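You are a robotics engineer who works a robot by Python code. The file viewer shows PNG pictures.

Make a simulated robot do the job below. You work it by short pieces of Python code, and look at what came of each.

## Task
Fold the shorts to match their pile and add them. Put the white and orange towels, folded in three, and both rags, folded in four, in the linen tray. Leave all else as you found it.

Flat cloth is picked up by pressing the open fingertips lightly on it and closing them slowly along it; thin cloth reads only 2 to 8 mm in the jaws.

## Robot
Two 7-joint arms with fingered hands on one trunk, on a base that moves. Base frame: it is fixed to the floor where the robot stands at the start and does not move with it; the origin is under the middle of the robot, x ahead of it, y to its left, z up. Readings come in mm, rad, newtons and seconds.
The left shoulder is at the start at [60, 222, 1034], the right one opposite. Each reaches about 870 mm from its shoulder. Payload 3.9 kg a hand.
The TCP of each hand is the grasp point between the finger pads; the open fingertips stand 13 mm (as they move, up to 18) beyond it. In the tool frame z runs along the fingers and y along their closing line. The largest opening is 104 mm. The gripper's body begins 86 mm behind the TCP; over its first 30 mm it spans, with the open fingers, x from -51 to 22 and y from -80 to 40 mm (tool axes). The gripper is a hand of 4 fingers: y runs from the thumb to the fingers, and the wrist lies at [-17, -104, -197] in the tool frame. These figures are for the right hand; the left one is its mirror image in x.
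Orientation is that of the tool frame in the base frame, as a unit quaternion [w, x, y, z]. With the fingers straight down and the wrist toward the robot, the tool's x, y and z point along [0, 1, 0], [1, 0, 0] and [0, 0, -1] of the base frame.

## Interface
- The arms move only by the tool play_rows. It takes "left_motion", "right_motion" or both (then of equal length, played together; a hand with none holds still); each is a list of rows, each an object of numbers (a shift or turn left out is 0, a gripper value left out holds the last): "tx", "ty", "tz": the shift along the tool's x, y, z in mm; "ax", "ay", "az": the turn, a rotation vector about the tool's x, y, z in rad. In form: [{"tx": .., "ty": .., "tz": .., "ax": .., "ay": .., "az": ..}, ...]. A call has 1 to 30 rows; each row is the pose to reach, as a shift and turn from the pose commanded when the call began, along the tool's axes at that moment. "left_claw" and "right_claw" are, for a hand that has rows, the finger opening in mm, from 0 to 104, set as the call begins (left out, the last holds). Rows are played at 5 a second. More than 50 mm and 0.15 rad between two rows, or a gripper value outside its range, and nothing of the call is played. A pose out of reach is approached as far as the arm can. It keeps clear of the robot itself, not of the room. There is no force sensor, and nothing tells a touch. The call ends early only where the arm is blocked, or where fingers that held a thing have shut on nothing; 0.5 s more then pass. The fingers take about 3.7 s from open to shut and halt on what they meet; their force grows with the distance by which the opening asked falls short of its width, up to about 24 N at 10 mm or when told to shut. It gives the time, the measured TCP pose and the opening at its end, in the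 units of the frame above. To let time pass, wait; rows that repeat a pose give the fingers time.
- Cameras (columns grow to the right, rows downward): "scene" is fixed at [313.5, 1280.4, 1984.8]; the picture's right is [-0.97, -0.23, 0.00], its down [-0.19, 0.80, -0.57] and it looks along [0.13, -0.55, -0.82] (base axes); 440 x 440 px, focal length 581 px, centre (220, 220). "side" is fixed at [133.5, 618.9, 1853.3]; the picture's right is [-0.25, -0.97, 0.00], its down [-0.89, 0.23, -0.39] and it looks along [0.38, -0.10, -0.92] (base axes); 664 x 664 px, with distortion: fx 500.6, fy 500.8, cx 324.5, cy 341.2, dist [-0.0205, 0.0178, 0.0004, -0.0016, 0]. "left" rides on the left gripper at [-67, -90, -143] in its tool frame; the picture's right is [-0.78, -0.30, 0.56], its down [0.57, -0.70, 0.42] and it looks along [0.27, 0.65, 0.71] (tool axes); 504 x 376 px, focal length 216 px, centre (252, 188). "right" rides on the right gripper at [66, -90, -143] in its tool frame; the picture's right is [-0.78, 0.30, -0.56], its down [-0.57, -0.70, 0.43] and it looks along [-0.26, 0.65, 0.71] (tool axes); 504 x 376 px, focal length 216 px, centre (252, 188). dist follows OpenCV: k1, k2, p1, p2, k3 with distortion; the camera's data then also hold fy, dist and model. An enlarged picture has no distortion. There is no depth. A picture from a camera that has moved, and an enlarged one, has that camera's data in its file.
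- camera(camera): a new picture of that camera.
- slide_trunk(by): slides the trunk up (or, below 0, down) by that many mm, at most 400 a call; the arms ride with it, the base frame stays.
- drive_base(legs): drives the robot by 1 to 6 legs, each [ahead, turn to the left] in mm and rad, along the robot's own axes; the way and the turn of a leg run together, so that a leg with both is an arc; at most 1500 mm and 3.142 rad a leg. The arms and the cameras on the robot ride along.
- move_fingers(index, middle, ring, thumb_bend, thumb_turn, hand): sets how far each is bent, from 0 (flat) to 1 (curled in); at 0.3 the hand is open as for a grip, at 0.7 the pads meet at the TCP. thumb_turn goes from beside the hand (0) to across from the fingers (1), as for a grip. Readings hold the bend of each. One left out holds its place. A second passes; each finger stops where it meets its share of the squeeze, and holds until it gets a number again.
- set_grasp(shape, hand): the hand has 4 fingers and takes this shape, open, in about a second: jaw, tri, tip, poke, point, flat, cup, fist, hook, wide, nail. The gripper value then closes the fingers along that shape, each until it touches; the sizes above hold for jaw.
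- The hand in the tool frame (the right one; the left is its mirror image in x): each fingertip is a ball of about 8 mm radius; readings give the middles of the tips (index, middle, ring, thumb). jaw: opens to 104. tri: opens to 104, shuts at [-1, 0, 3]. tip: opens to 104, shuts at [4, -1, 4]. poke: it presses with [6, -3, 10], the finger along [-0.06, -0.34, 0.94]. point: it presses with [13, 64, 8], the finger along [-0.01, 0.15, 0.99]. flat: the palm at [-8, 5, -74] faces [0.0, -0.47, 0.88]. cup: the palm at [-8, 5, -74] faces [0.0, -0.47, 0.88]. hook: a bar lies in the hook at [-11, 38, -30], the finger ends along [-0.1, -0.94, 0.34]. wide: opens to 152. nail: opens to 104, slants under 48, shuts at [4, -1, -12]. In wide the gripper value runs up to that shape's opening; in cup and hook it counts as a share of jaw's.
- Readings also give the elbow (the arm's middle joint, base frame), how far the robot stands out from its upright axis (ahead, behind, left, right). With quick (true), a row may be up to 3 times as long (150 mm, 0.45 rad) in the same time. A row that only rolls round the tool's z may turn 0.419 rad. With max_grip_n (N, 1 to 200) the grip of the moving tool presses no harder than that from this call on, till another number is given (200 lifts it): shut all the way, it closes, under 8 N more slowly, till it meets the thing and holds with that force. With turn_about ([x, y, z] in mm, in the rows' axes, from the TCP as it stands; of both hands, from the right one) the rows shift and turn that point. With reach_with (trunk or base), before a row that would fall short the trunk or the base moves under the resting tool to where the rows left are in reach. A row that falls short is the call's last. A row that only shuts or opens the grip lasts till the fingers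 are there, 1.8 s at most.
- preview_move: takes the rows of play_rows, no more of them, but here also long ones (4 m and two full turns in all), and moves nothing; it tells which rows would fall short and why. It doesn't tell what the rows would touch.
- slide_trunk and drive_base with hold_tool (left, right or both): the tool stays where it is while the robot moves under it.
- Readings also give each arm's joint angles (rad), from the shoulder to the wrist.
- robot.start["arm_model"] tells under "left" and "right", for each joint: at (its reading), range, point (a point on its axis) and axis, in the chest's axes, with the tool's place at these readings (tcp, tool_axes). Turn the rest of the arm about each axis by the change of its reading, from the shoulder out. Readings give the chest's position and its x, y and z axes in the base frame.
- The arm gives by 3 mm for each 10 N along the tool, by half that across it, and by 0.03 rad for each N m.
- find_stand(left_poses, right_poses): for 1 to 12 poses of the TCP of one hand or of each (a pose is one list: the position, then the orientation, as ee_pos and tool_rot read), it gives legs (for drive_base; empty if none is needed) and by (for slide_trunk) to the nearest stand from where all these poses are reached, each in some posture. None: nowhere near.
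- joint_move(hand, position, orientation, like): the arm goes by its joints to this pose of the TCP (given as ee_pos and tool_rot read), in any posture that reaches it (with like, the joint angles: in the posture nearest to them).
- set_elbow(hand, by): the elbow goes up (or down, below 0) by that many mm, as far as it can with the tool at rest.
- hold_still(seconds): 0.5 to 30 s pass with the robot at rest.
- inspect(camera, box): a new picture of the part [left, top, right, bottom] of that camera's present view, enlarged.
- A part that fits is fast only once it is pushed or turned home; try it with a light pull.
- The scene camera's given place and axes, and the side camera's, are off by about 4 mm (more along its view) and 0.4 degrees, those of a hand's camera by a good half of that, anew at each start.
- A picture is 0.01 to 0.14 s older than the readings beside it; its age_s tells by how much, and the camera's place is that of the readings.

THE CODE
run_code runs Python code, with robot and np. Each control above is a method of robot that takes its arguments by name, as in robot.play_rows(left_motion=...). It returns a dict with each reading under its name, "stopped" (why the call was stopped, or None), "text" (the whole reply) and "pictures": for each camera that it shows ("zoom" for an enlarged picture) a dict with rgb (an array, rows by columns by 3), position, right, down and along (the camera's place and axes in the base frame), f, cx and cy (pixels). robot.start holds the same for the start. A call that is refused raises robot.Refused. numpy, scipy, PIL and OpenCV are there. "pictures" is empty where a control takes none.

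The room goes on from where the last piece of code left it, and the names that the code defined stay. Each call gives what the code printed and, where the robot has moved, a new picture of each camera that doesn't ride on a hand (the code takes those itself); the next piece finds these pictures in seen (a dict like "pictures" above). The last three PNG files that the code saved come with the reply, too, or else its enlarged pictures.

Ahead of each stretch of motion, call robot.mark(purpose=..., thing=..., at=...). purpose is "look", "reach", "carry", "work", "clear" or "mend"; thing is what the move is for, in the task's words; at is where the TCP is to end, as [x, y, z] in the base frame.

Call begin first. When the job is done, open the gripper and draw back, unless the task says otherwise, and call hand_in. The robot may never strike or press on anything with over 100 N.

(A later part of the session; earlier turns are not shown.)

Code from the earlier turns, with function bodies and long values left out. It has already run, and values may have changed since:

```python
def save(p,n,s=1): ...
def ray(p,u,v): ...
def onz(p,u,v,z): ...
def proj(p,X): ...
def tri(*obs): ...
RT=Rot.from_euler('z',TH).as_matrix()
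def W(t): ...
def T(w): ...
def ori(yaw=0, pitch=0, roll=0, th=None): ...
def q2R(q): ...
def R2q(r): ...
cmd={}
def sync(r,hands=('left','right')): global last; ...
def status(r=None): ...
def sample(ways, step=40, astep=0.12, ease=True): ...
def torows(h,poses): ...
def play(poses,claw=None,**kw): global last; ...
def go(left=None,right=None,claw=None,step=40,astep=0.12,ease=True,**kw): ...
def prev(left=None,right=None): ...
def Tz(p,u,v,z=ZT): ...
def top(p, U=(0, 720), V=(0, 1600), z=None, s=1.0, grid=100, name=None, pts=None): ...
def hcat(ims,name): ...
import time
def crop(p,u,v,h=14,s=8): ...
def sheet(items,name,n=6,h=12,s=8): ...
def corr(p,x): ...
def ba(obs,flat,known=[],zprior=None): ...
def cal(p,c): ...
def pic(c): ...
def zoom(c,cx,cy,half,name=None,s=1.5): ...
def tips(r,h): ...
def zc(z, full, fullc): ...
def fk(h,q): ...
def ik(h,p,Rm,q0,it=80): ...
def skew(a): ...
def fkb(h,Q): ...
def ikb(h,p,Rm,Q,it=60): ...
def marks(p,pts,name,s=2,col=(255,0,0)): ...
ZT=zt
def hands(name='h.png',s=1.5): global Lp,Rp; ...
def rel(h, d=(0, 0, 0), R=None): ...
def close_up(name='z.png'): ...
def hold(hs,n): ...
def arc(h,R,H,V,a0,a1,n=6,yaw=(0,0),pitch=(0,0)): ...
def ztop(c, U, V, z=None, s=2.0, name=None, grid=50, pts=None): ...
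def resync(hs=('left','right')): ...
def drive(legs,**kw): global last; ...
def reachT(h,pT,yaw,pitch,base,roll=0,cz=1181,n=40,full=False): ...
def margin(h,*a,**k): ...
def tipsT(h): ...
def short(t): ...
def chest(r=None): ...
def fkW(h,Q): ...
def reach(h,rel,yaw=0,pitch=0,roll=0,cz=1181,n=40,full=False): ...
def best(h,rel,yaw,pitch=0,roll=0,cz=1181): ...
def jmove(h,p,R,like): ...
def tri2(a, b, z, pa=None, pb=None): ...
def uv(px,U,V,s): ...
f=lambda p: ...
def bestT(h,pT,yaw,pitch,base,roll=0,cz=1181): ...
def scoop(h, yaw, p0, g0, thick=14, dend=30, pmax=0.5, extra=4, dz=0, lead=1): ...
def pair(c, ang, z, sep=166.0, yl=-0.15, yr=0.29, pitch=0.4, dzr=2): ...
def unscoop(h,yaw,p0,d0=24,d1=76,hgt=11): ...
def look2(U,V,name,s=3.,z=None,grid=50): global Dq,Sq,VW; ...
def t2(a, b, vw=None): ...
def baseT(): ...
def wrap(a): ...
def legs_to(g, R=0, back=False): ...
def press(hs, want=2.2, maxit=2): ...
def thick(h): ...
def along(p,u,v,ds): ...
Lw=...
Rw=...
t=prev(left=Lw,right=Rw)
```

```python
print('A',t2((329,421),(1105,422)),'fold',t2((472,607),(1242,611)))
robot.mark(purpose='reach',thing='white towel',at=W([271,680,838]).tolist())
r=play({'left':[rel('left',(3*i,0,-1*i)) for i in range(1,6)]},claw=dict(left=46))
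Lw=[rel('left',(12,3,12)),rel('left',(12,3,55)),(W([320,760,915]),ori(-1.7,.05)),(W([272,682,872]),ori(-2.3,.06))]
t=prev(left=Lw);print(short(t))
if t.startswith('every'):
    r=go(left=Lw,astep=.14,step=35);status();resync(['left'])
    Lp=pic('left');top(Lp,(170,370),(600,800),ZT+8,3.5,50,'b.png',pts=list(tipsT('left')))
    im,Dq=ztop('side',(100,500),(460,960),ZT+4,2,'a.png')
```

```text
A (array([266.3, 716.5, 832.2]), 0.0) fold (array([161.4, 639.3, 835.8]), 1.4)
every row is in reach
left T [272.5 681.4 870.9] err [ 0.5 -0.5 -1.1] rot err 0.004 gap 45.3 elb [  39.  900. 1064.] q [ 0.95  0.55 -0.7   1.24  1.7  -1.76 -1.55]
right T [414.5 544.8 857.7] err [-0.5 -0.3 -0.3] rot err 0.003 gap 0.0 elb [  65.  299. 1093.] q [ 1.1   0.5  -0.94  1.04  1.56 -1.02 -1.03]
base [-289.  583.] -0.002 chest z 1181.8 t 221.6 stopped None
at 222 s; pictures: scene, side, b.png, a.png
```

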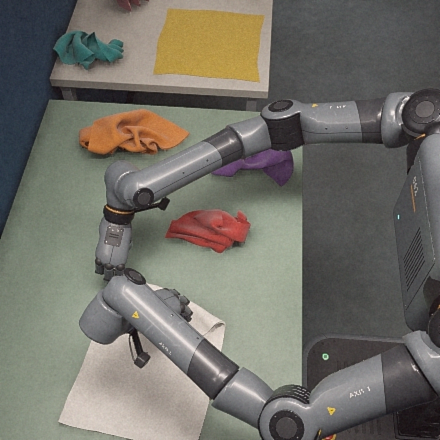

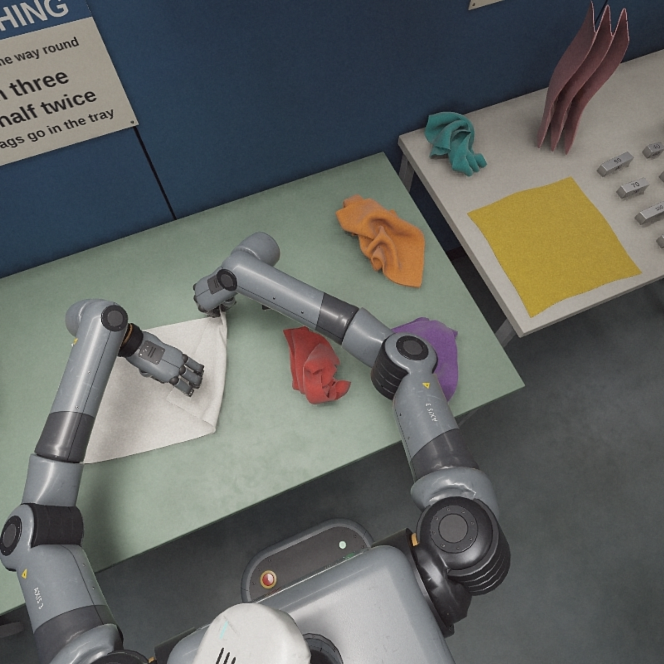

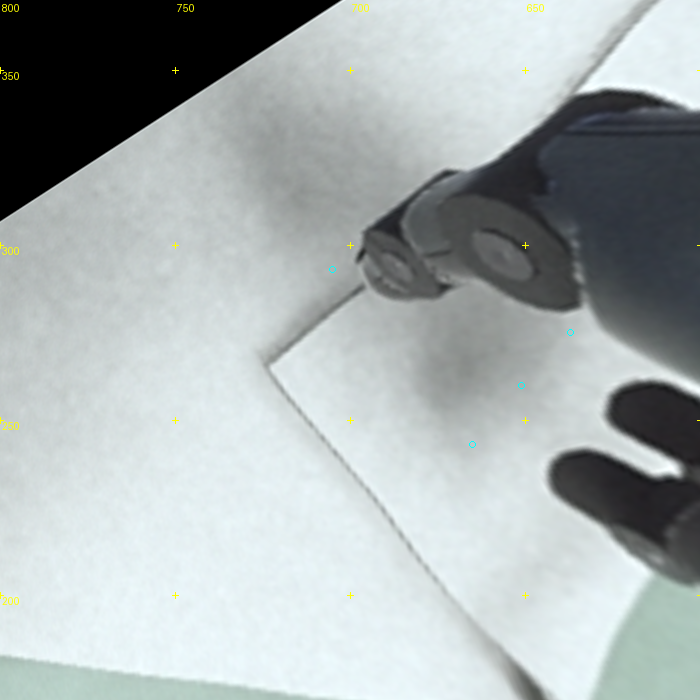

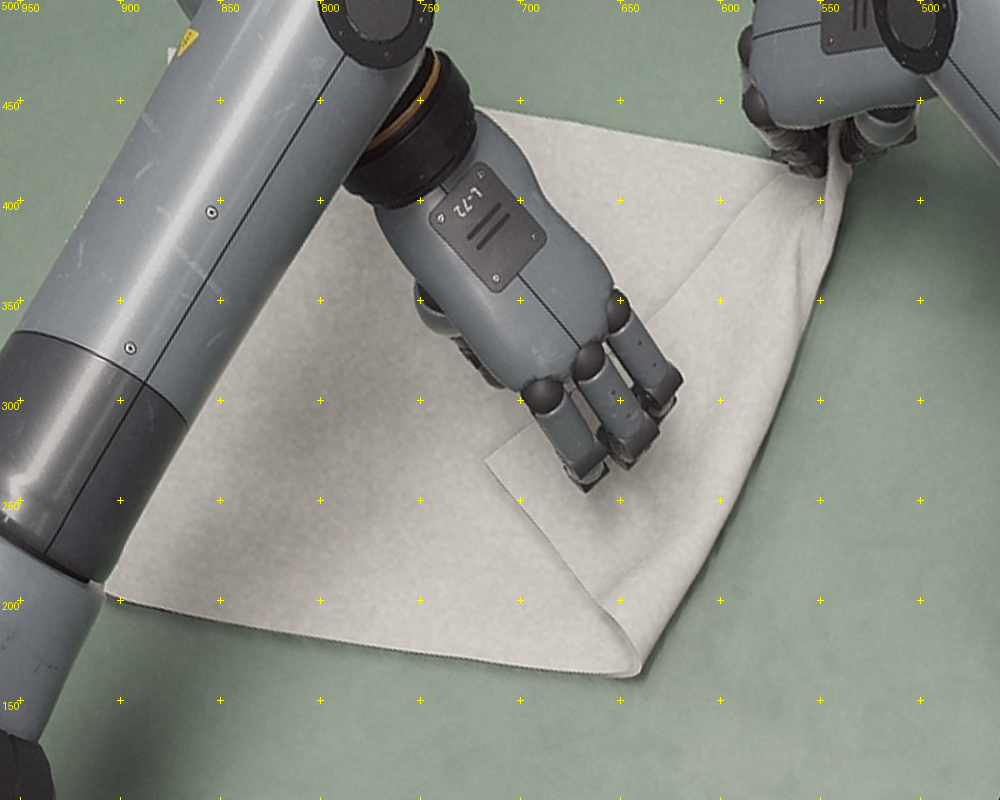

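```python
r=go(left=[(W([273,686,838]),ori(-2.3,.06))],step=14);print(r['left_ee_pos'][2]-cmd['left'][0][2],r['left_ee_pos'][2]);zoom('left',262,245,70,'a.png',1.5)
```

```text
-0.7999999999999545 837.2
at 223 s; pictures: scene, side, a.png
```

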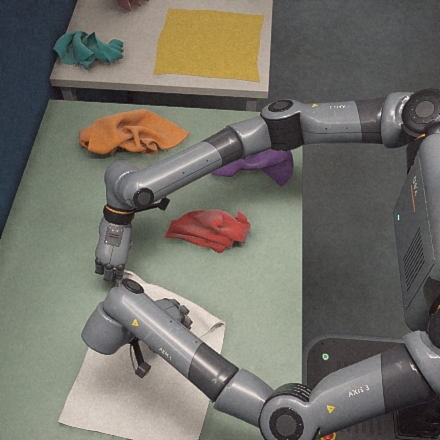

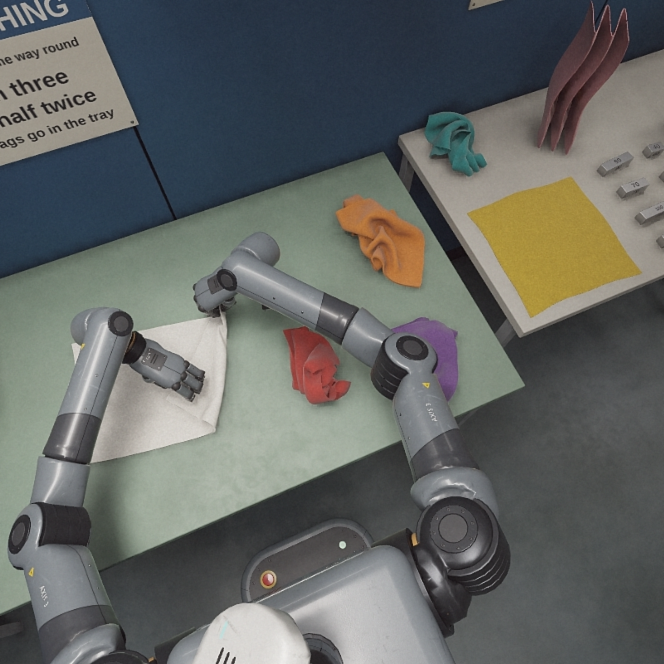

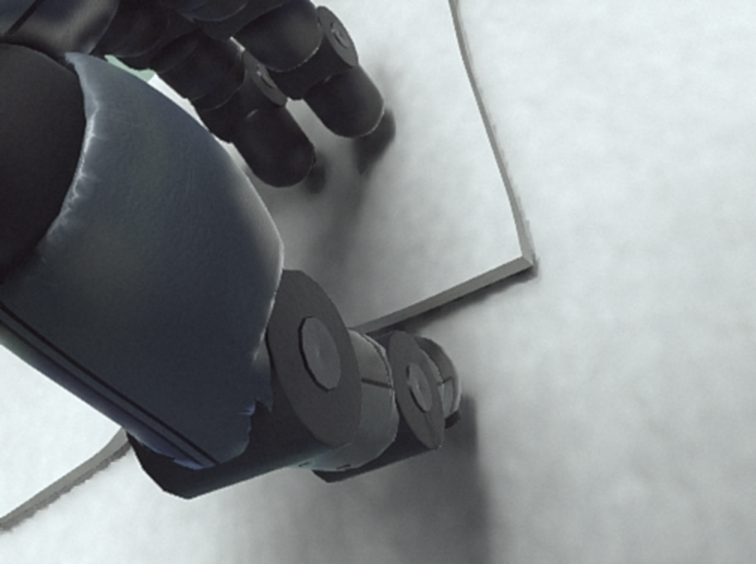

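```python
pl=rel('left',(0,0,-2))
r=play({'left':[pl]*10},claw=dict(left=0));print(thick('left'),r['left_ee_pos'][2]-cmd['left'][0][2])
robot.mark(purpose='work',thing='white towel',at=W([205,750,850]).tolist())
r=go(left=[rel('left',(-8,3,35))],step=15);print(thick('left'));close_up();hands()
```

```text
[6.3 6.2] -0.2999999999999545
[4.2 4.9]
at 227 s; pictures: scene, side, z.png, h.png
```

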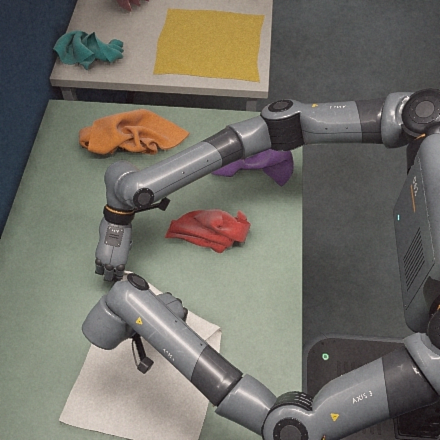

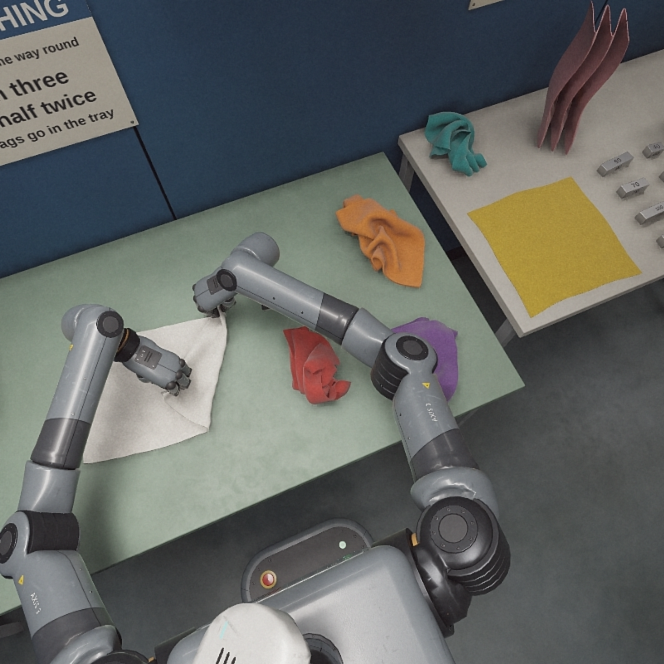

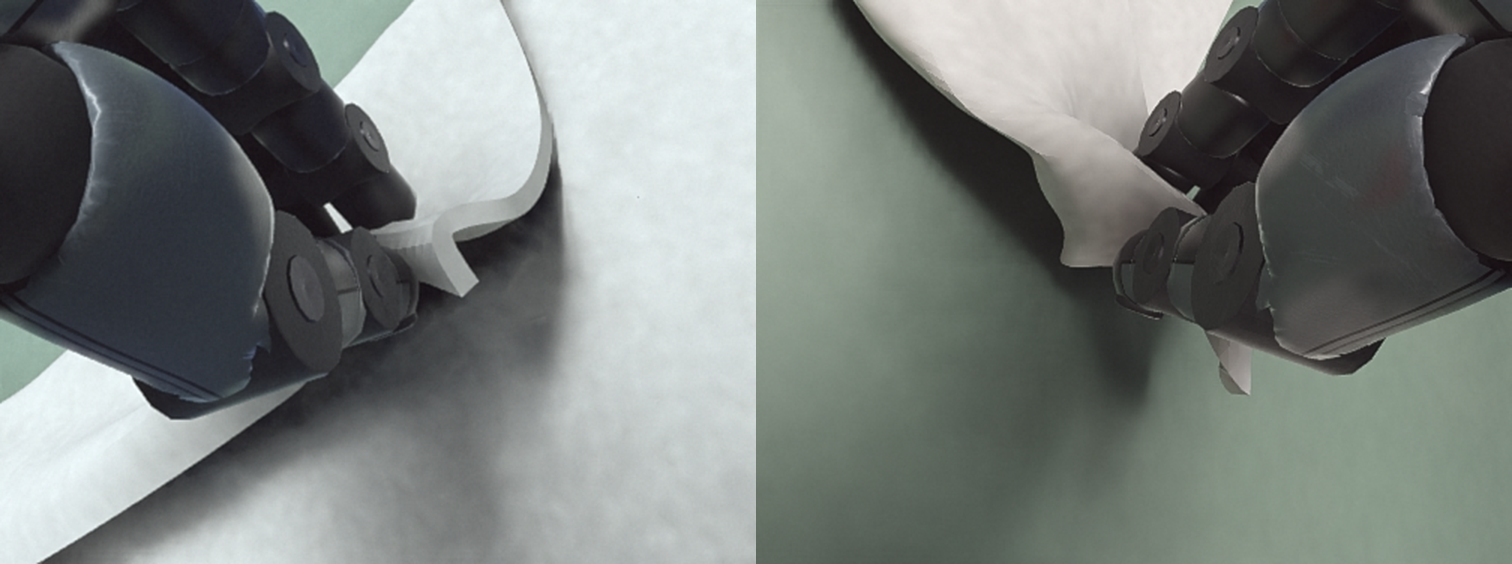

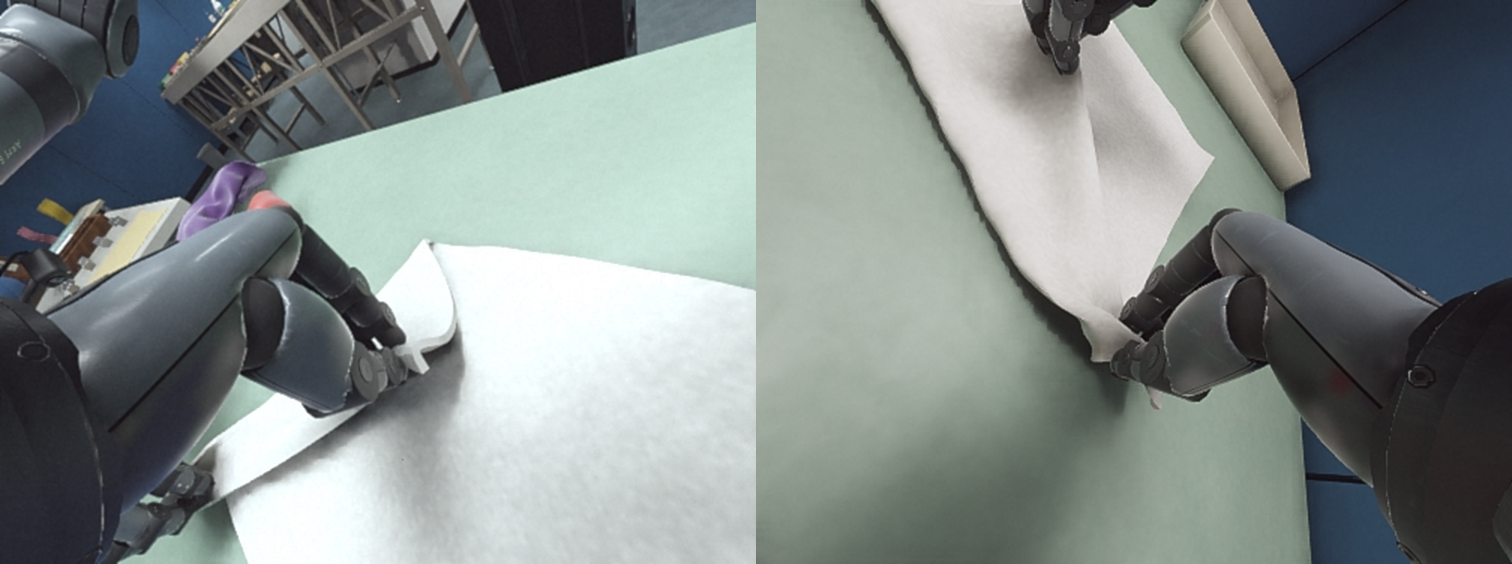

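```python
im,Dq=ztop('side',(120,520),(480,960),ZT+4,1.7);im2,Sq=ztop('scene',(120,520),(480,960),ZT+4,1.7);hcat([im2,im],'a.png')
```

```text
at 227 s; pictures: a.png
```

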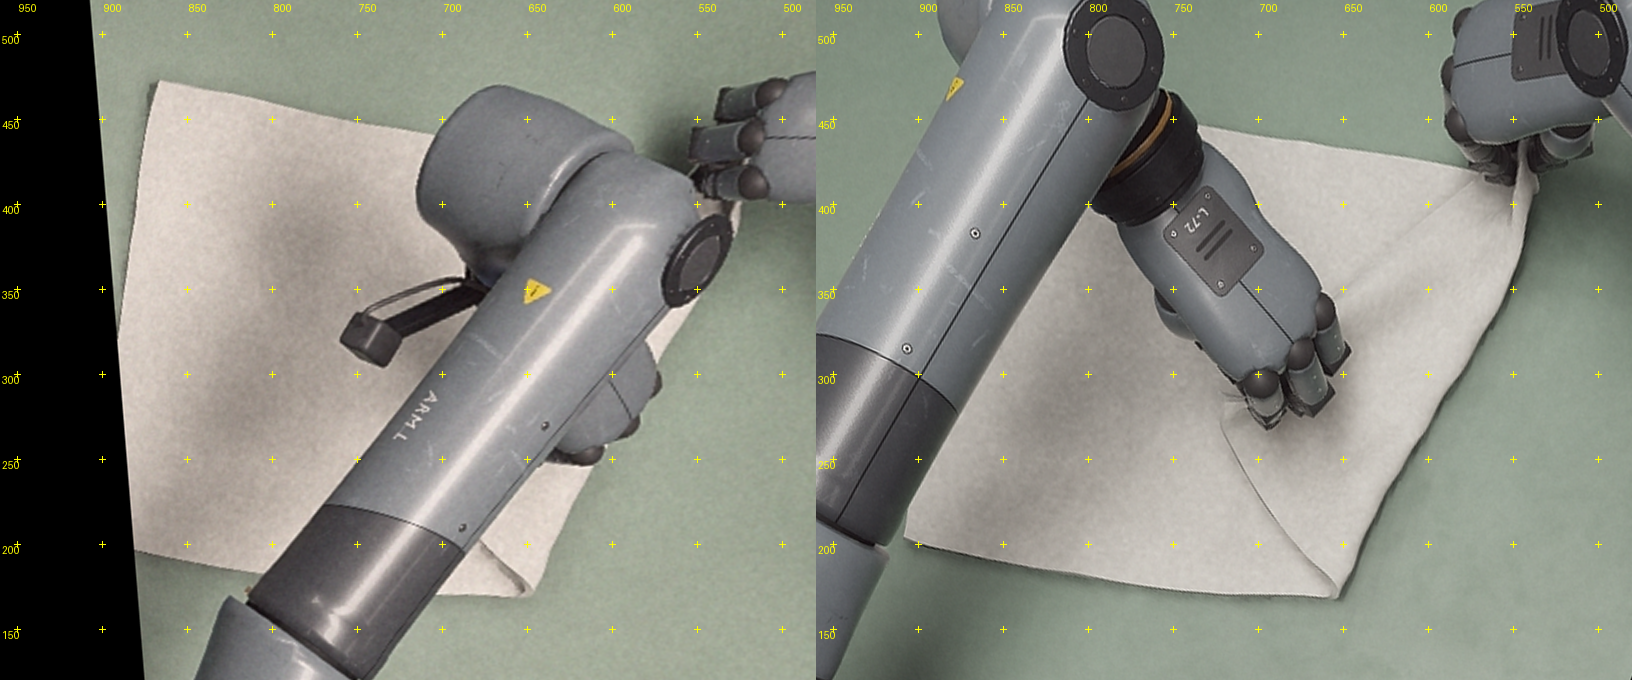

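```python
Lw=[(W([245,685,885]),ori(-2.0,.05)),(W([212,700,885]),ori(-1.65,.05)),(W([203,724,850]),ori(-1.45,.05))]
Rw=[(W([412,580,920]),ori(1.55,0,-.2)),(W([416,640,915]),ori(1.6,.05,-.2)),(W([422,702,853]),ori(1.7,.1,-.25))]
t=prev(left=Lw,right=Rw);print(short(t))
if t.startswith('every'):
    r=go(left=Lw,right=Rw,step=22);status();print(thick('left'),thick('right'));hands()
    look2((120,520),(520,940),'a.png',1.8,ZT+6)
```

```text
right hand would fall short: row 3 (row 3: the arm is stretched; short by 33.0 mm and 0.052 rad; the last pose is in reach with the trunk moved by -100.0 mm; with reach_with the robot looks for a place from which the rows are in r
at 227 s; pictures: scene, side
```

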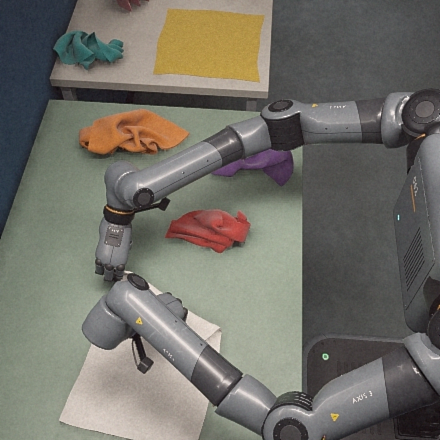

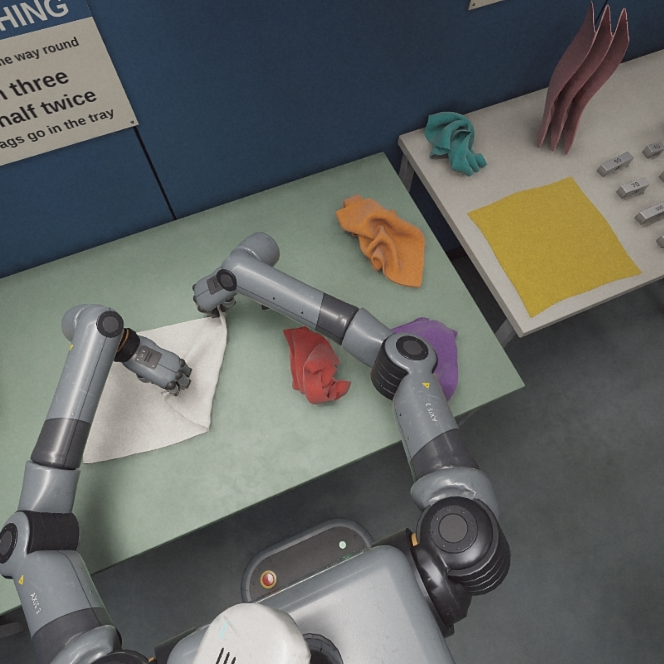

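```python
r=drive([[78,.27]],hold_tool='both');status()
t=prev(left=Lw,right=Rw);print(short(t))
if t.startswith('every'):
    r=go(left=Lw,right=Rw,step=22);status();print(thick('left'),thick('right'));hands()
    look2((120,520),(520,940),'a.png',1.8,ZT+6)
```

```text
left T [266.4 689.4 870.3] err [0. 0. 0.] rot err 0.000 gap 0.0 elb [  44.  931. 1049.] q [ 0.98  0.35 -0.82  1.38  1.67 -1.74 -1.47]
right T [413.9 546.1 857.8] err [0. 0. 0.] rot err 0.000 gap 0.0 elb [ 126.  208. 1103.] q [ 0.64  1.16 -0.8   1.84  1.47 -0.84 -0.66]
base [-213.  597.] 0.275 chest z 1181.8 t 230.3 stopped None
every row is in reach
left T [205.1 724.  851.1] err [2.  0.3 1.1] rot err 0.009 gap 0.0 elb [ -92. 1022.  992.] q [ 0.5   0.69 -0.72  2.06  1.33 -1.29 -0.68]
right T [418.1 703.9 852.1] err [-4.1  1.4 -0.9] rot err 0.013 gap 0.0 elb [ 173.  311. 1062.] q [ 0.83  0.77 -0.9   1.58  1.43 -0.85 -0.78]
base [-213.  597.] 0.275 chest z 1181.8 t 233.2 stopped None
[3.9 3.7] [5.5 7. ]
at 233 s; pictures: scene, side, h.png, a.png
```

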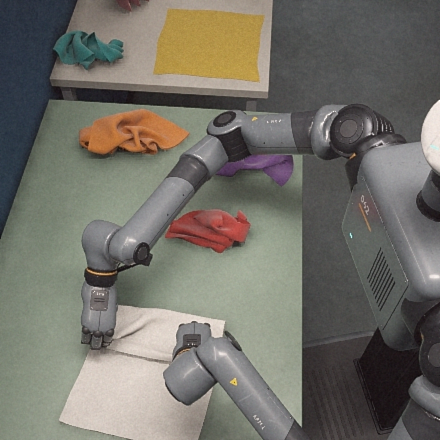

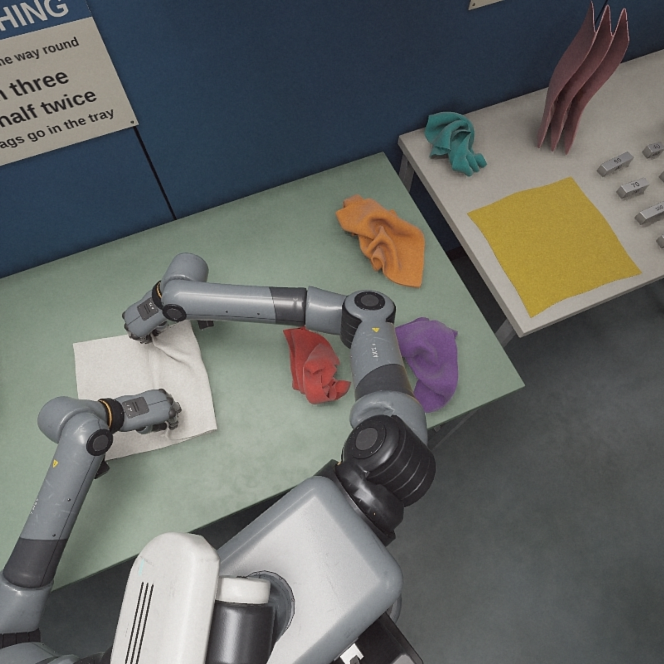

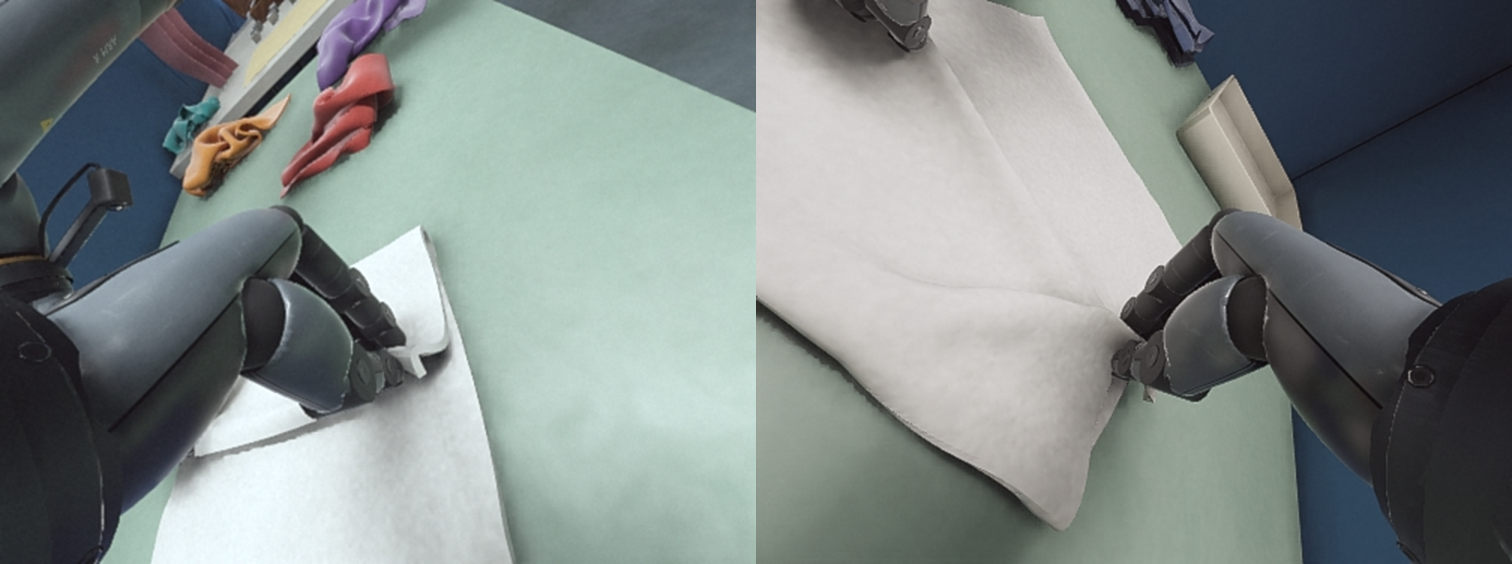

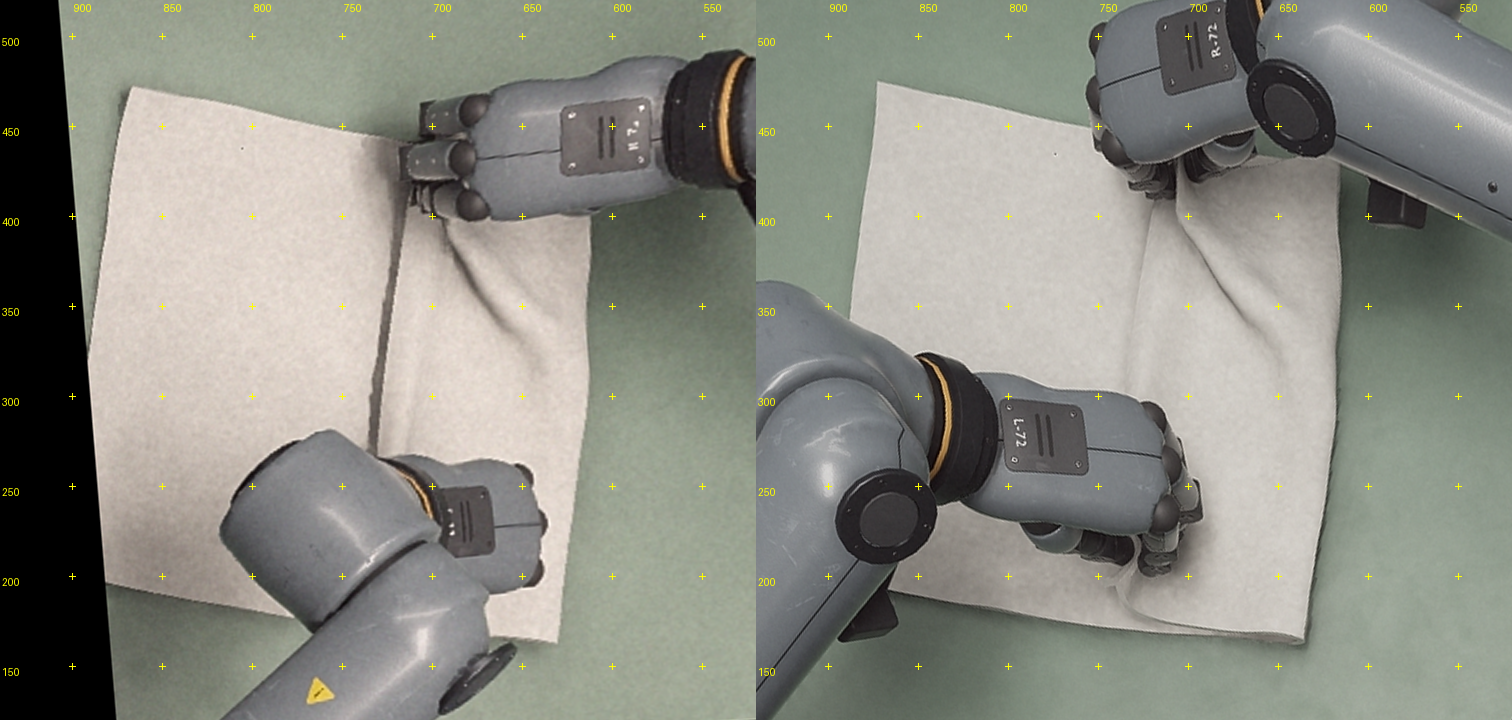

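```python
robot.mark(purpose='clear',thing='white towel',at=W([300,800,920]).tolist())
r=play({'left':[rel('left',(0,8,-3)),rel('left',(0,10,-4))]+[rel('left',(0,10+2*i,-4)) for i in range(1,5)],'right':[rel('right',(-2,0,-3))]*2+[rel('right',(-2,2*i,-4)) for i in range(1,5)]},claw=dict(left=46,right=46))
Lw=[rel('left',(0,8,50)),(W([330,930,950]),ori(-1.4,.05)),(W([440,900,930]),ori(-1.42,.06))]
Rw=[rel('right',(0,5,55)),(W([330,700,960]),ori(1.6,0)),(W([240,740,950]),ori(1.6,0))]
t=prev(left=Lw,right=Rw);print(short(t))
if t.startswith('every'):
    r=go(left=Lw,right=Rw,step=35);status();hands()
    look2((120,520),(520,940),'a.png',1.8,ZT+6)
```

```text
left hand would fall short: row 3 (row 3: the arm is stretched; short by 14.0 mm and 0.0 rad; no clear posture reaches the last pose from here; it does with the base 100.0 mm ahead and 0.0 to the left; it does with the tool turned
at 235 s; pictures: scene, side
```

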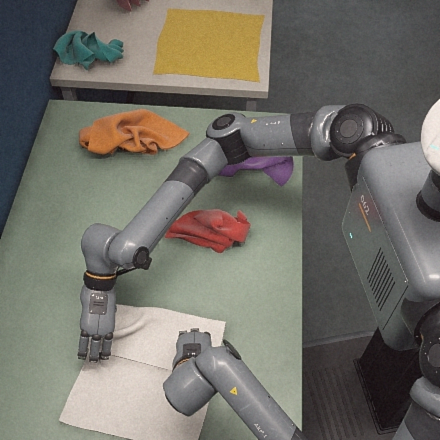

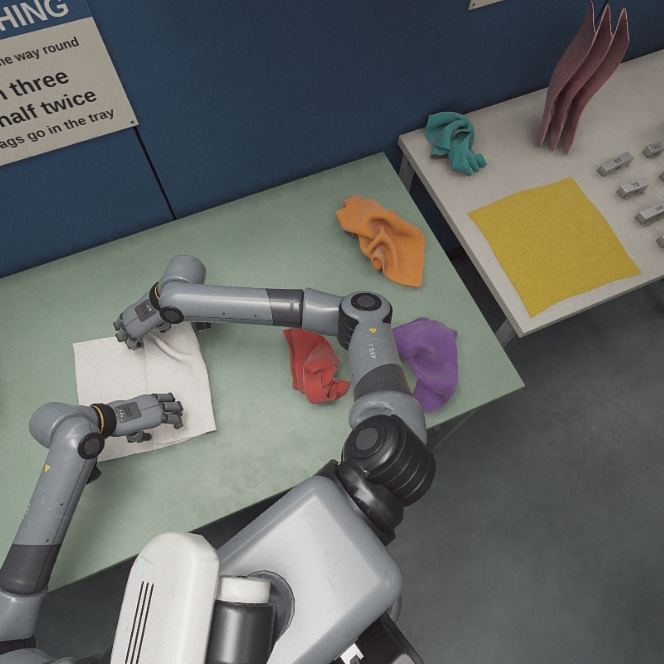

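```python
for yl,rl in[(-1.42,.15),(-1.3,.1),(-1.2,.1),(-1.1,0)]:
    Lw=[rel('left',(0,8,50)),(W([330,890,940]),ori(-1.35,.05)),(W([440,858,875]),ori(yl,.06,rl)),(W([440,856,833]),ori(yl,.06,rl))]
    Rw=[rel('right',(0,5,55)),(W([320,720,950]),ori(1.6,0)),(W([226,880,875]),ori(1.65,-.06)),(W([226,883,835]),ori(1.65,-.06))]
    t=prev(left=Lw,right=Rw);print(yl,rl,short(t))
print(ori(-1.42,0,.15).apply([0,0,1])@RT)
```

```text
-1.42 0.15 every row is in reach
-1.3 0.1 every row is in reach
-1.2 0.1 every row is in reach
-1.1 0 every row is in reach
[ 0.14774227  0.02244941 -0.98877108]
at 235 s; pictures: scene, side
```

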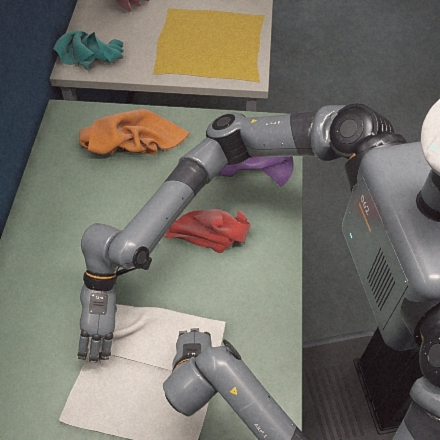

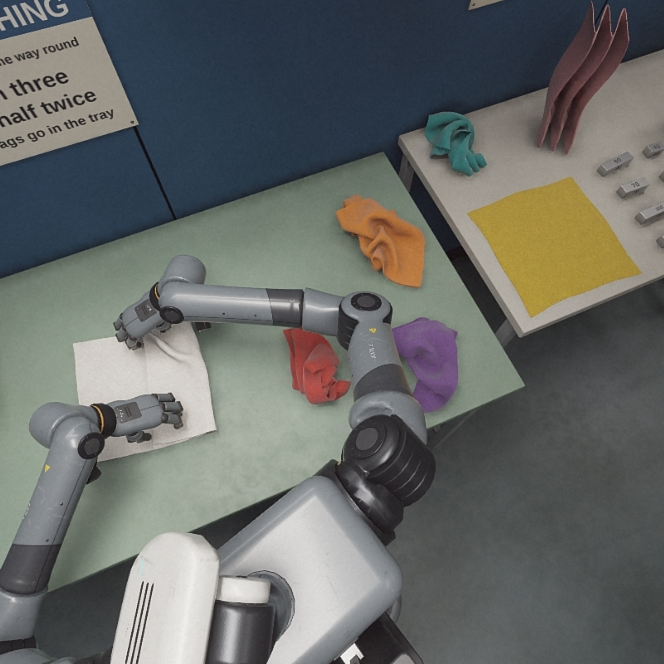

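```python
robot.mark(purpose='reach',thing='white towel',at=W([226,883,835]).tolist())
Lw=[rel('left',(0,8,50)),(W([330,890,940]),ori(-1.35,.05)),(W([440,856,875]),ori(-1.3,.06,.08))]
Rw=[rel('right',(0,5,55)),(W([320,720,950]),ori(1.6,0)),(W([226,880,875]),ori(1.65,-.06))]
r=go(left=Lw,right=Rw,step=35);status();resync();hands()
def overlay(U,V,z,name='t.png',s=2.4):
    pts=list(np.r_[tipsT('left'),tipsT('right')]);hcat([top(Lp,U,V,z,s,50,pts=pts),top(Rp,U,V,z,s,50,pts=pts)],name)
overlay((160,520),(700,960),ZT+4)
look2((120,520),(520,940),'a.png',1.8,ZT+6);pass
```

```text
left T [439.1 856.1 875.6] err [-0.9 -0.   0.6] rot err 0.004 gap 46.0 elb [  59.  944. 1088.] q [ 1.09  0.4  -0.6   0.83  1.49 -1.33 -1.24]
right T [226.  880.1 875.3] err [0.  0.1 0.3] rot err 0.004 gap 45.8 elb [ 192.  442. 1068.] q [ 1.07  0.39 -1.16  1.66  1.12 -1.05  0.01]
base [-213.  597.] 0.275 chest z 1181.7 t 238.4 stopped None
at 238 s; pictures: scene, side, h.png, t.png, a.png
```

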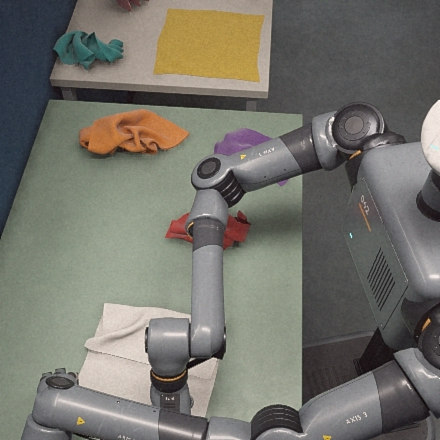

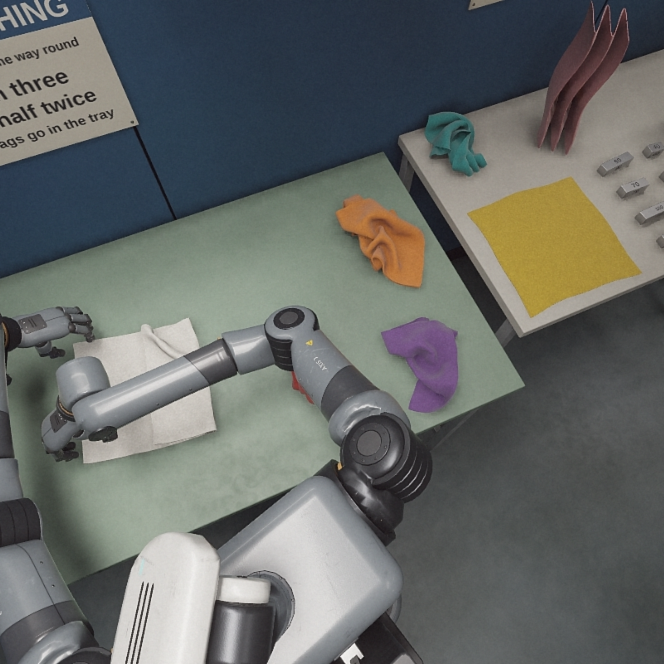

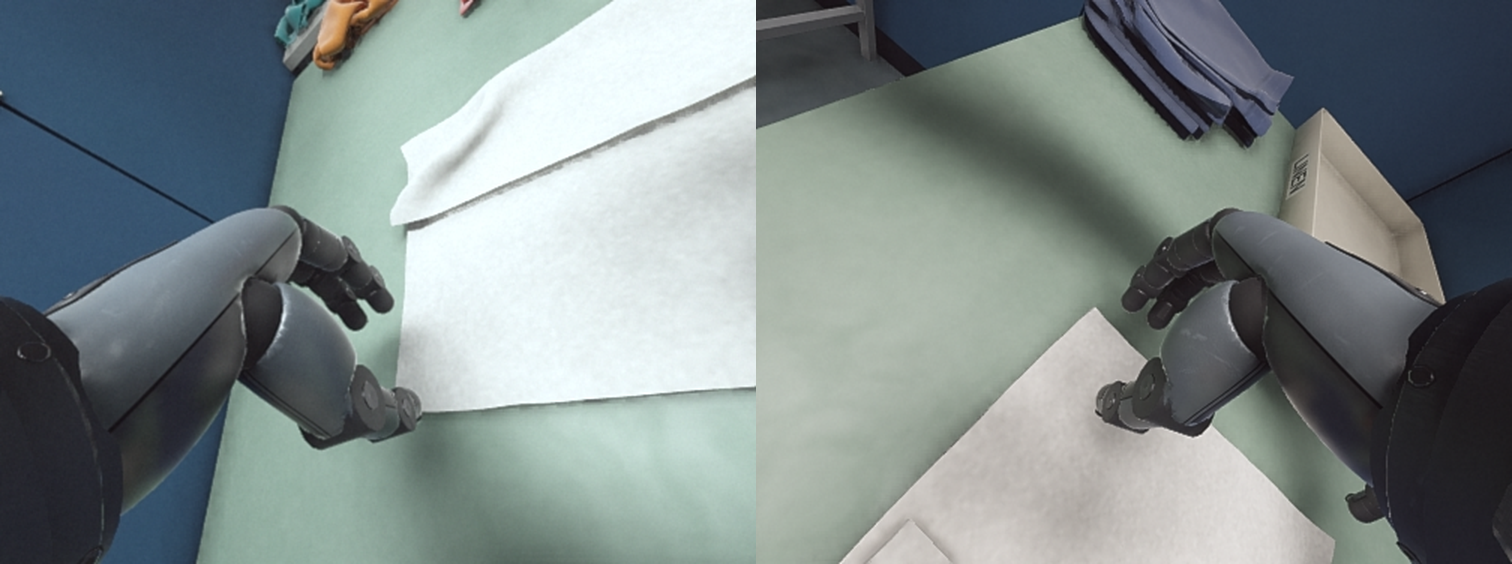

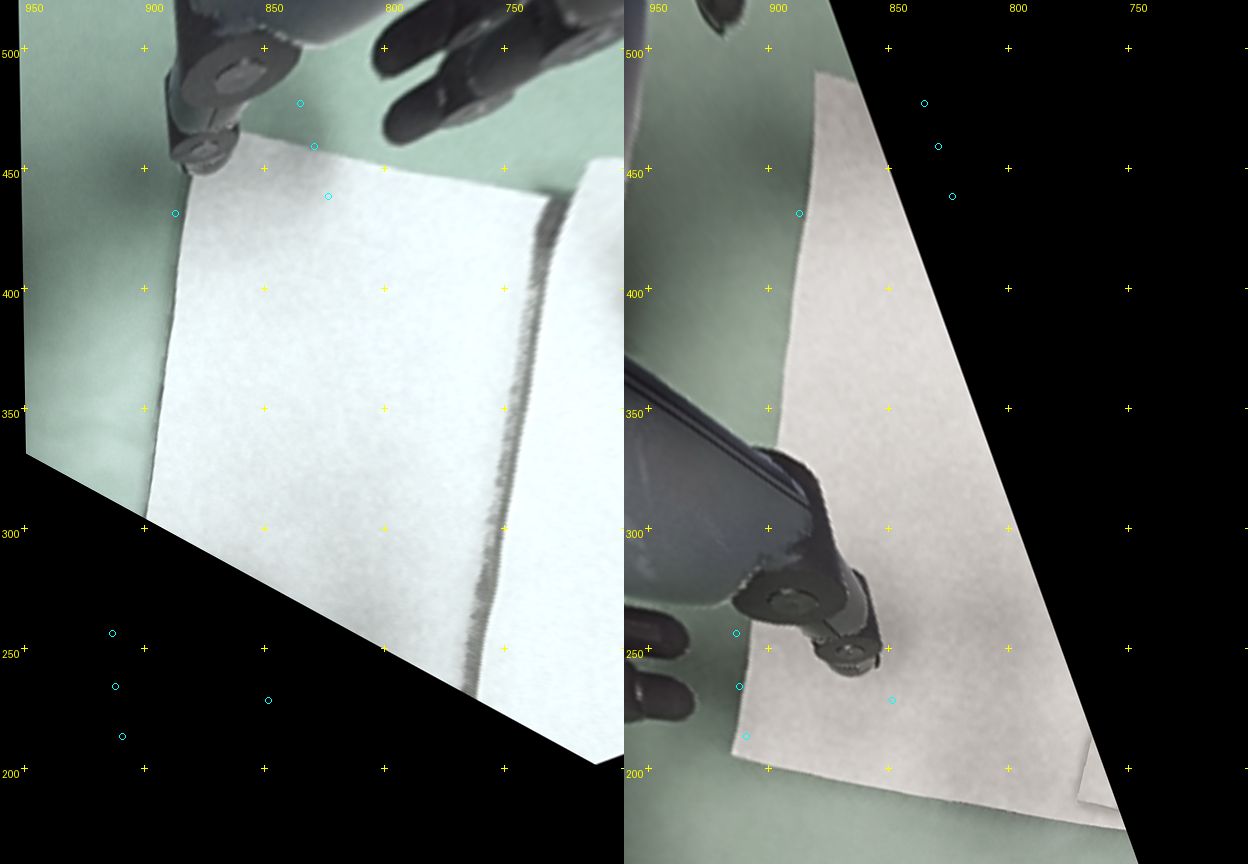

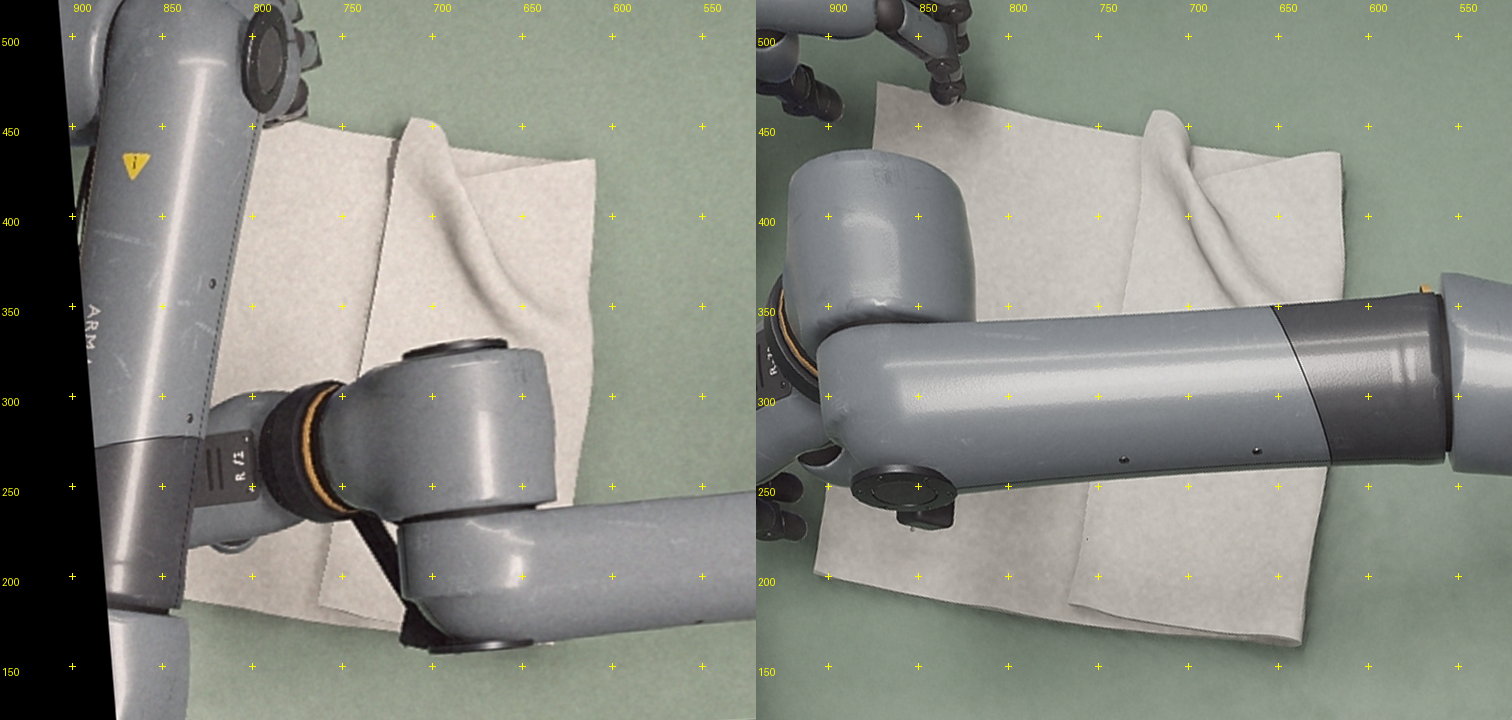

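```python
import inspect as _i
status()
```

```text
left T [439.1 856.1 875.6] err [ 0.5  0.1 -0.7] rot err 0.000 gap 46.0 elb [  59.  944. 1088.] q [ 1.09  0.4  -0.6   0.83  1.49 -1.33 -1.24]
right T [226.  880.1 875.3] err [ 0.5  0.1 -0.7] rot err 0.000 gap 45.8 elb [ 192.  442. 1068.] q [ 1.07  0.39 -1.16  1.66  1.12 -1.05  0.01]
base [-213.  597.] 0.275 chest z 1181.7 t 238.4 stopped None
at 238 s; pictures: none, as the robot has not moved
```

```python
hands()
overlay((140,530),(590,960),ZT+4,'t.png',2.0)
look2((100,560),(560,980),'l.png',1.8,ZT+4)
```

```text
at 238 s; pictures: h.png, t.png, l.png
```

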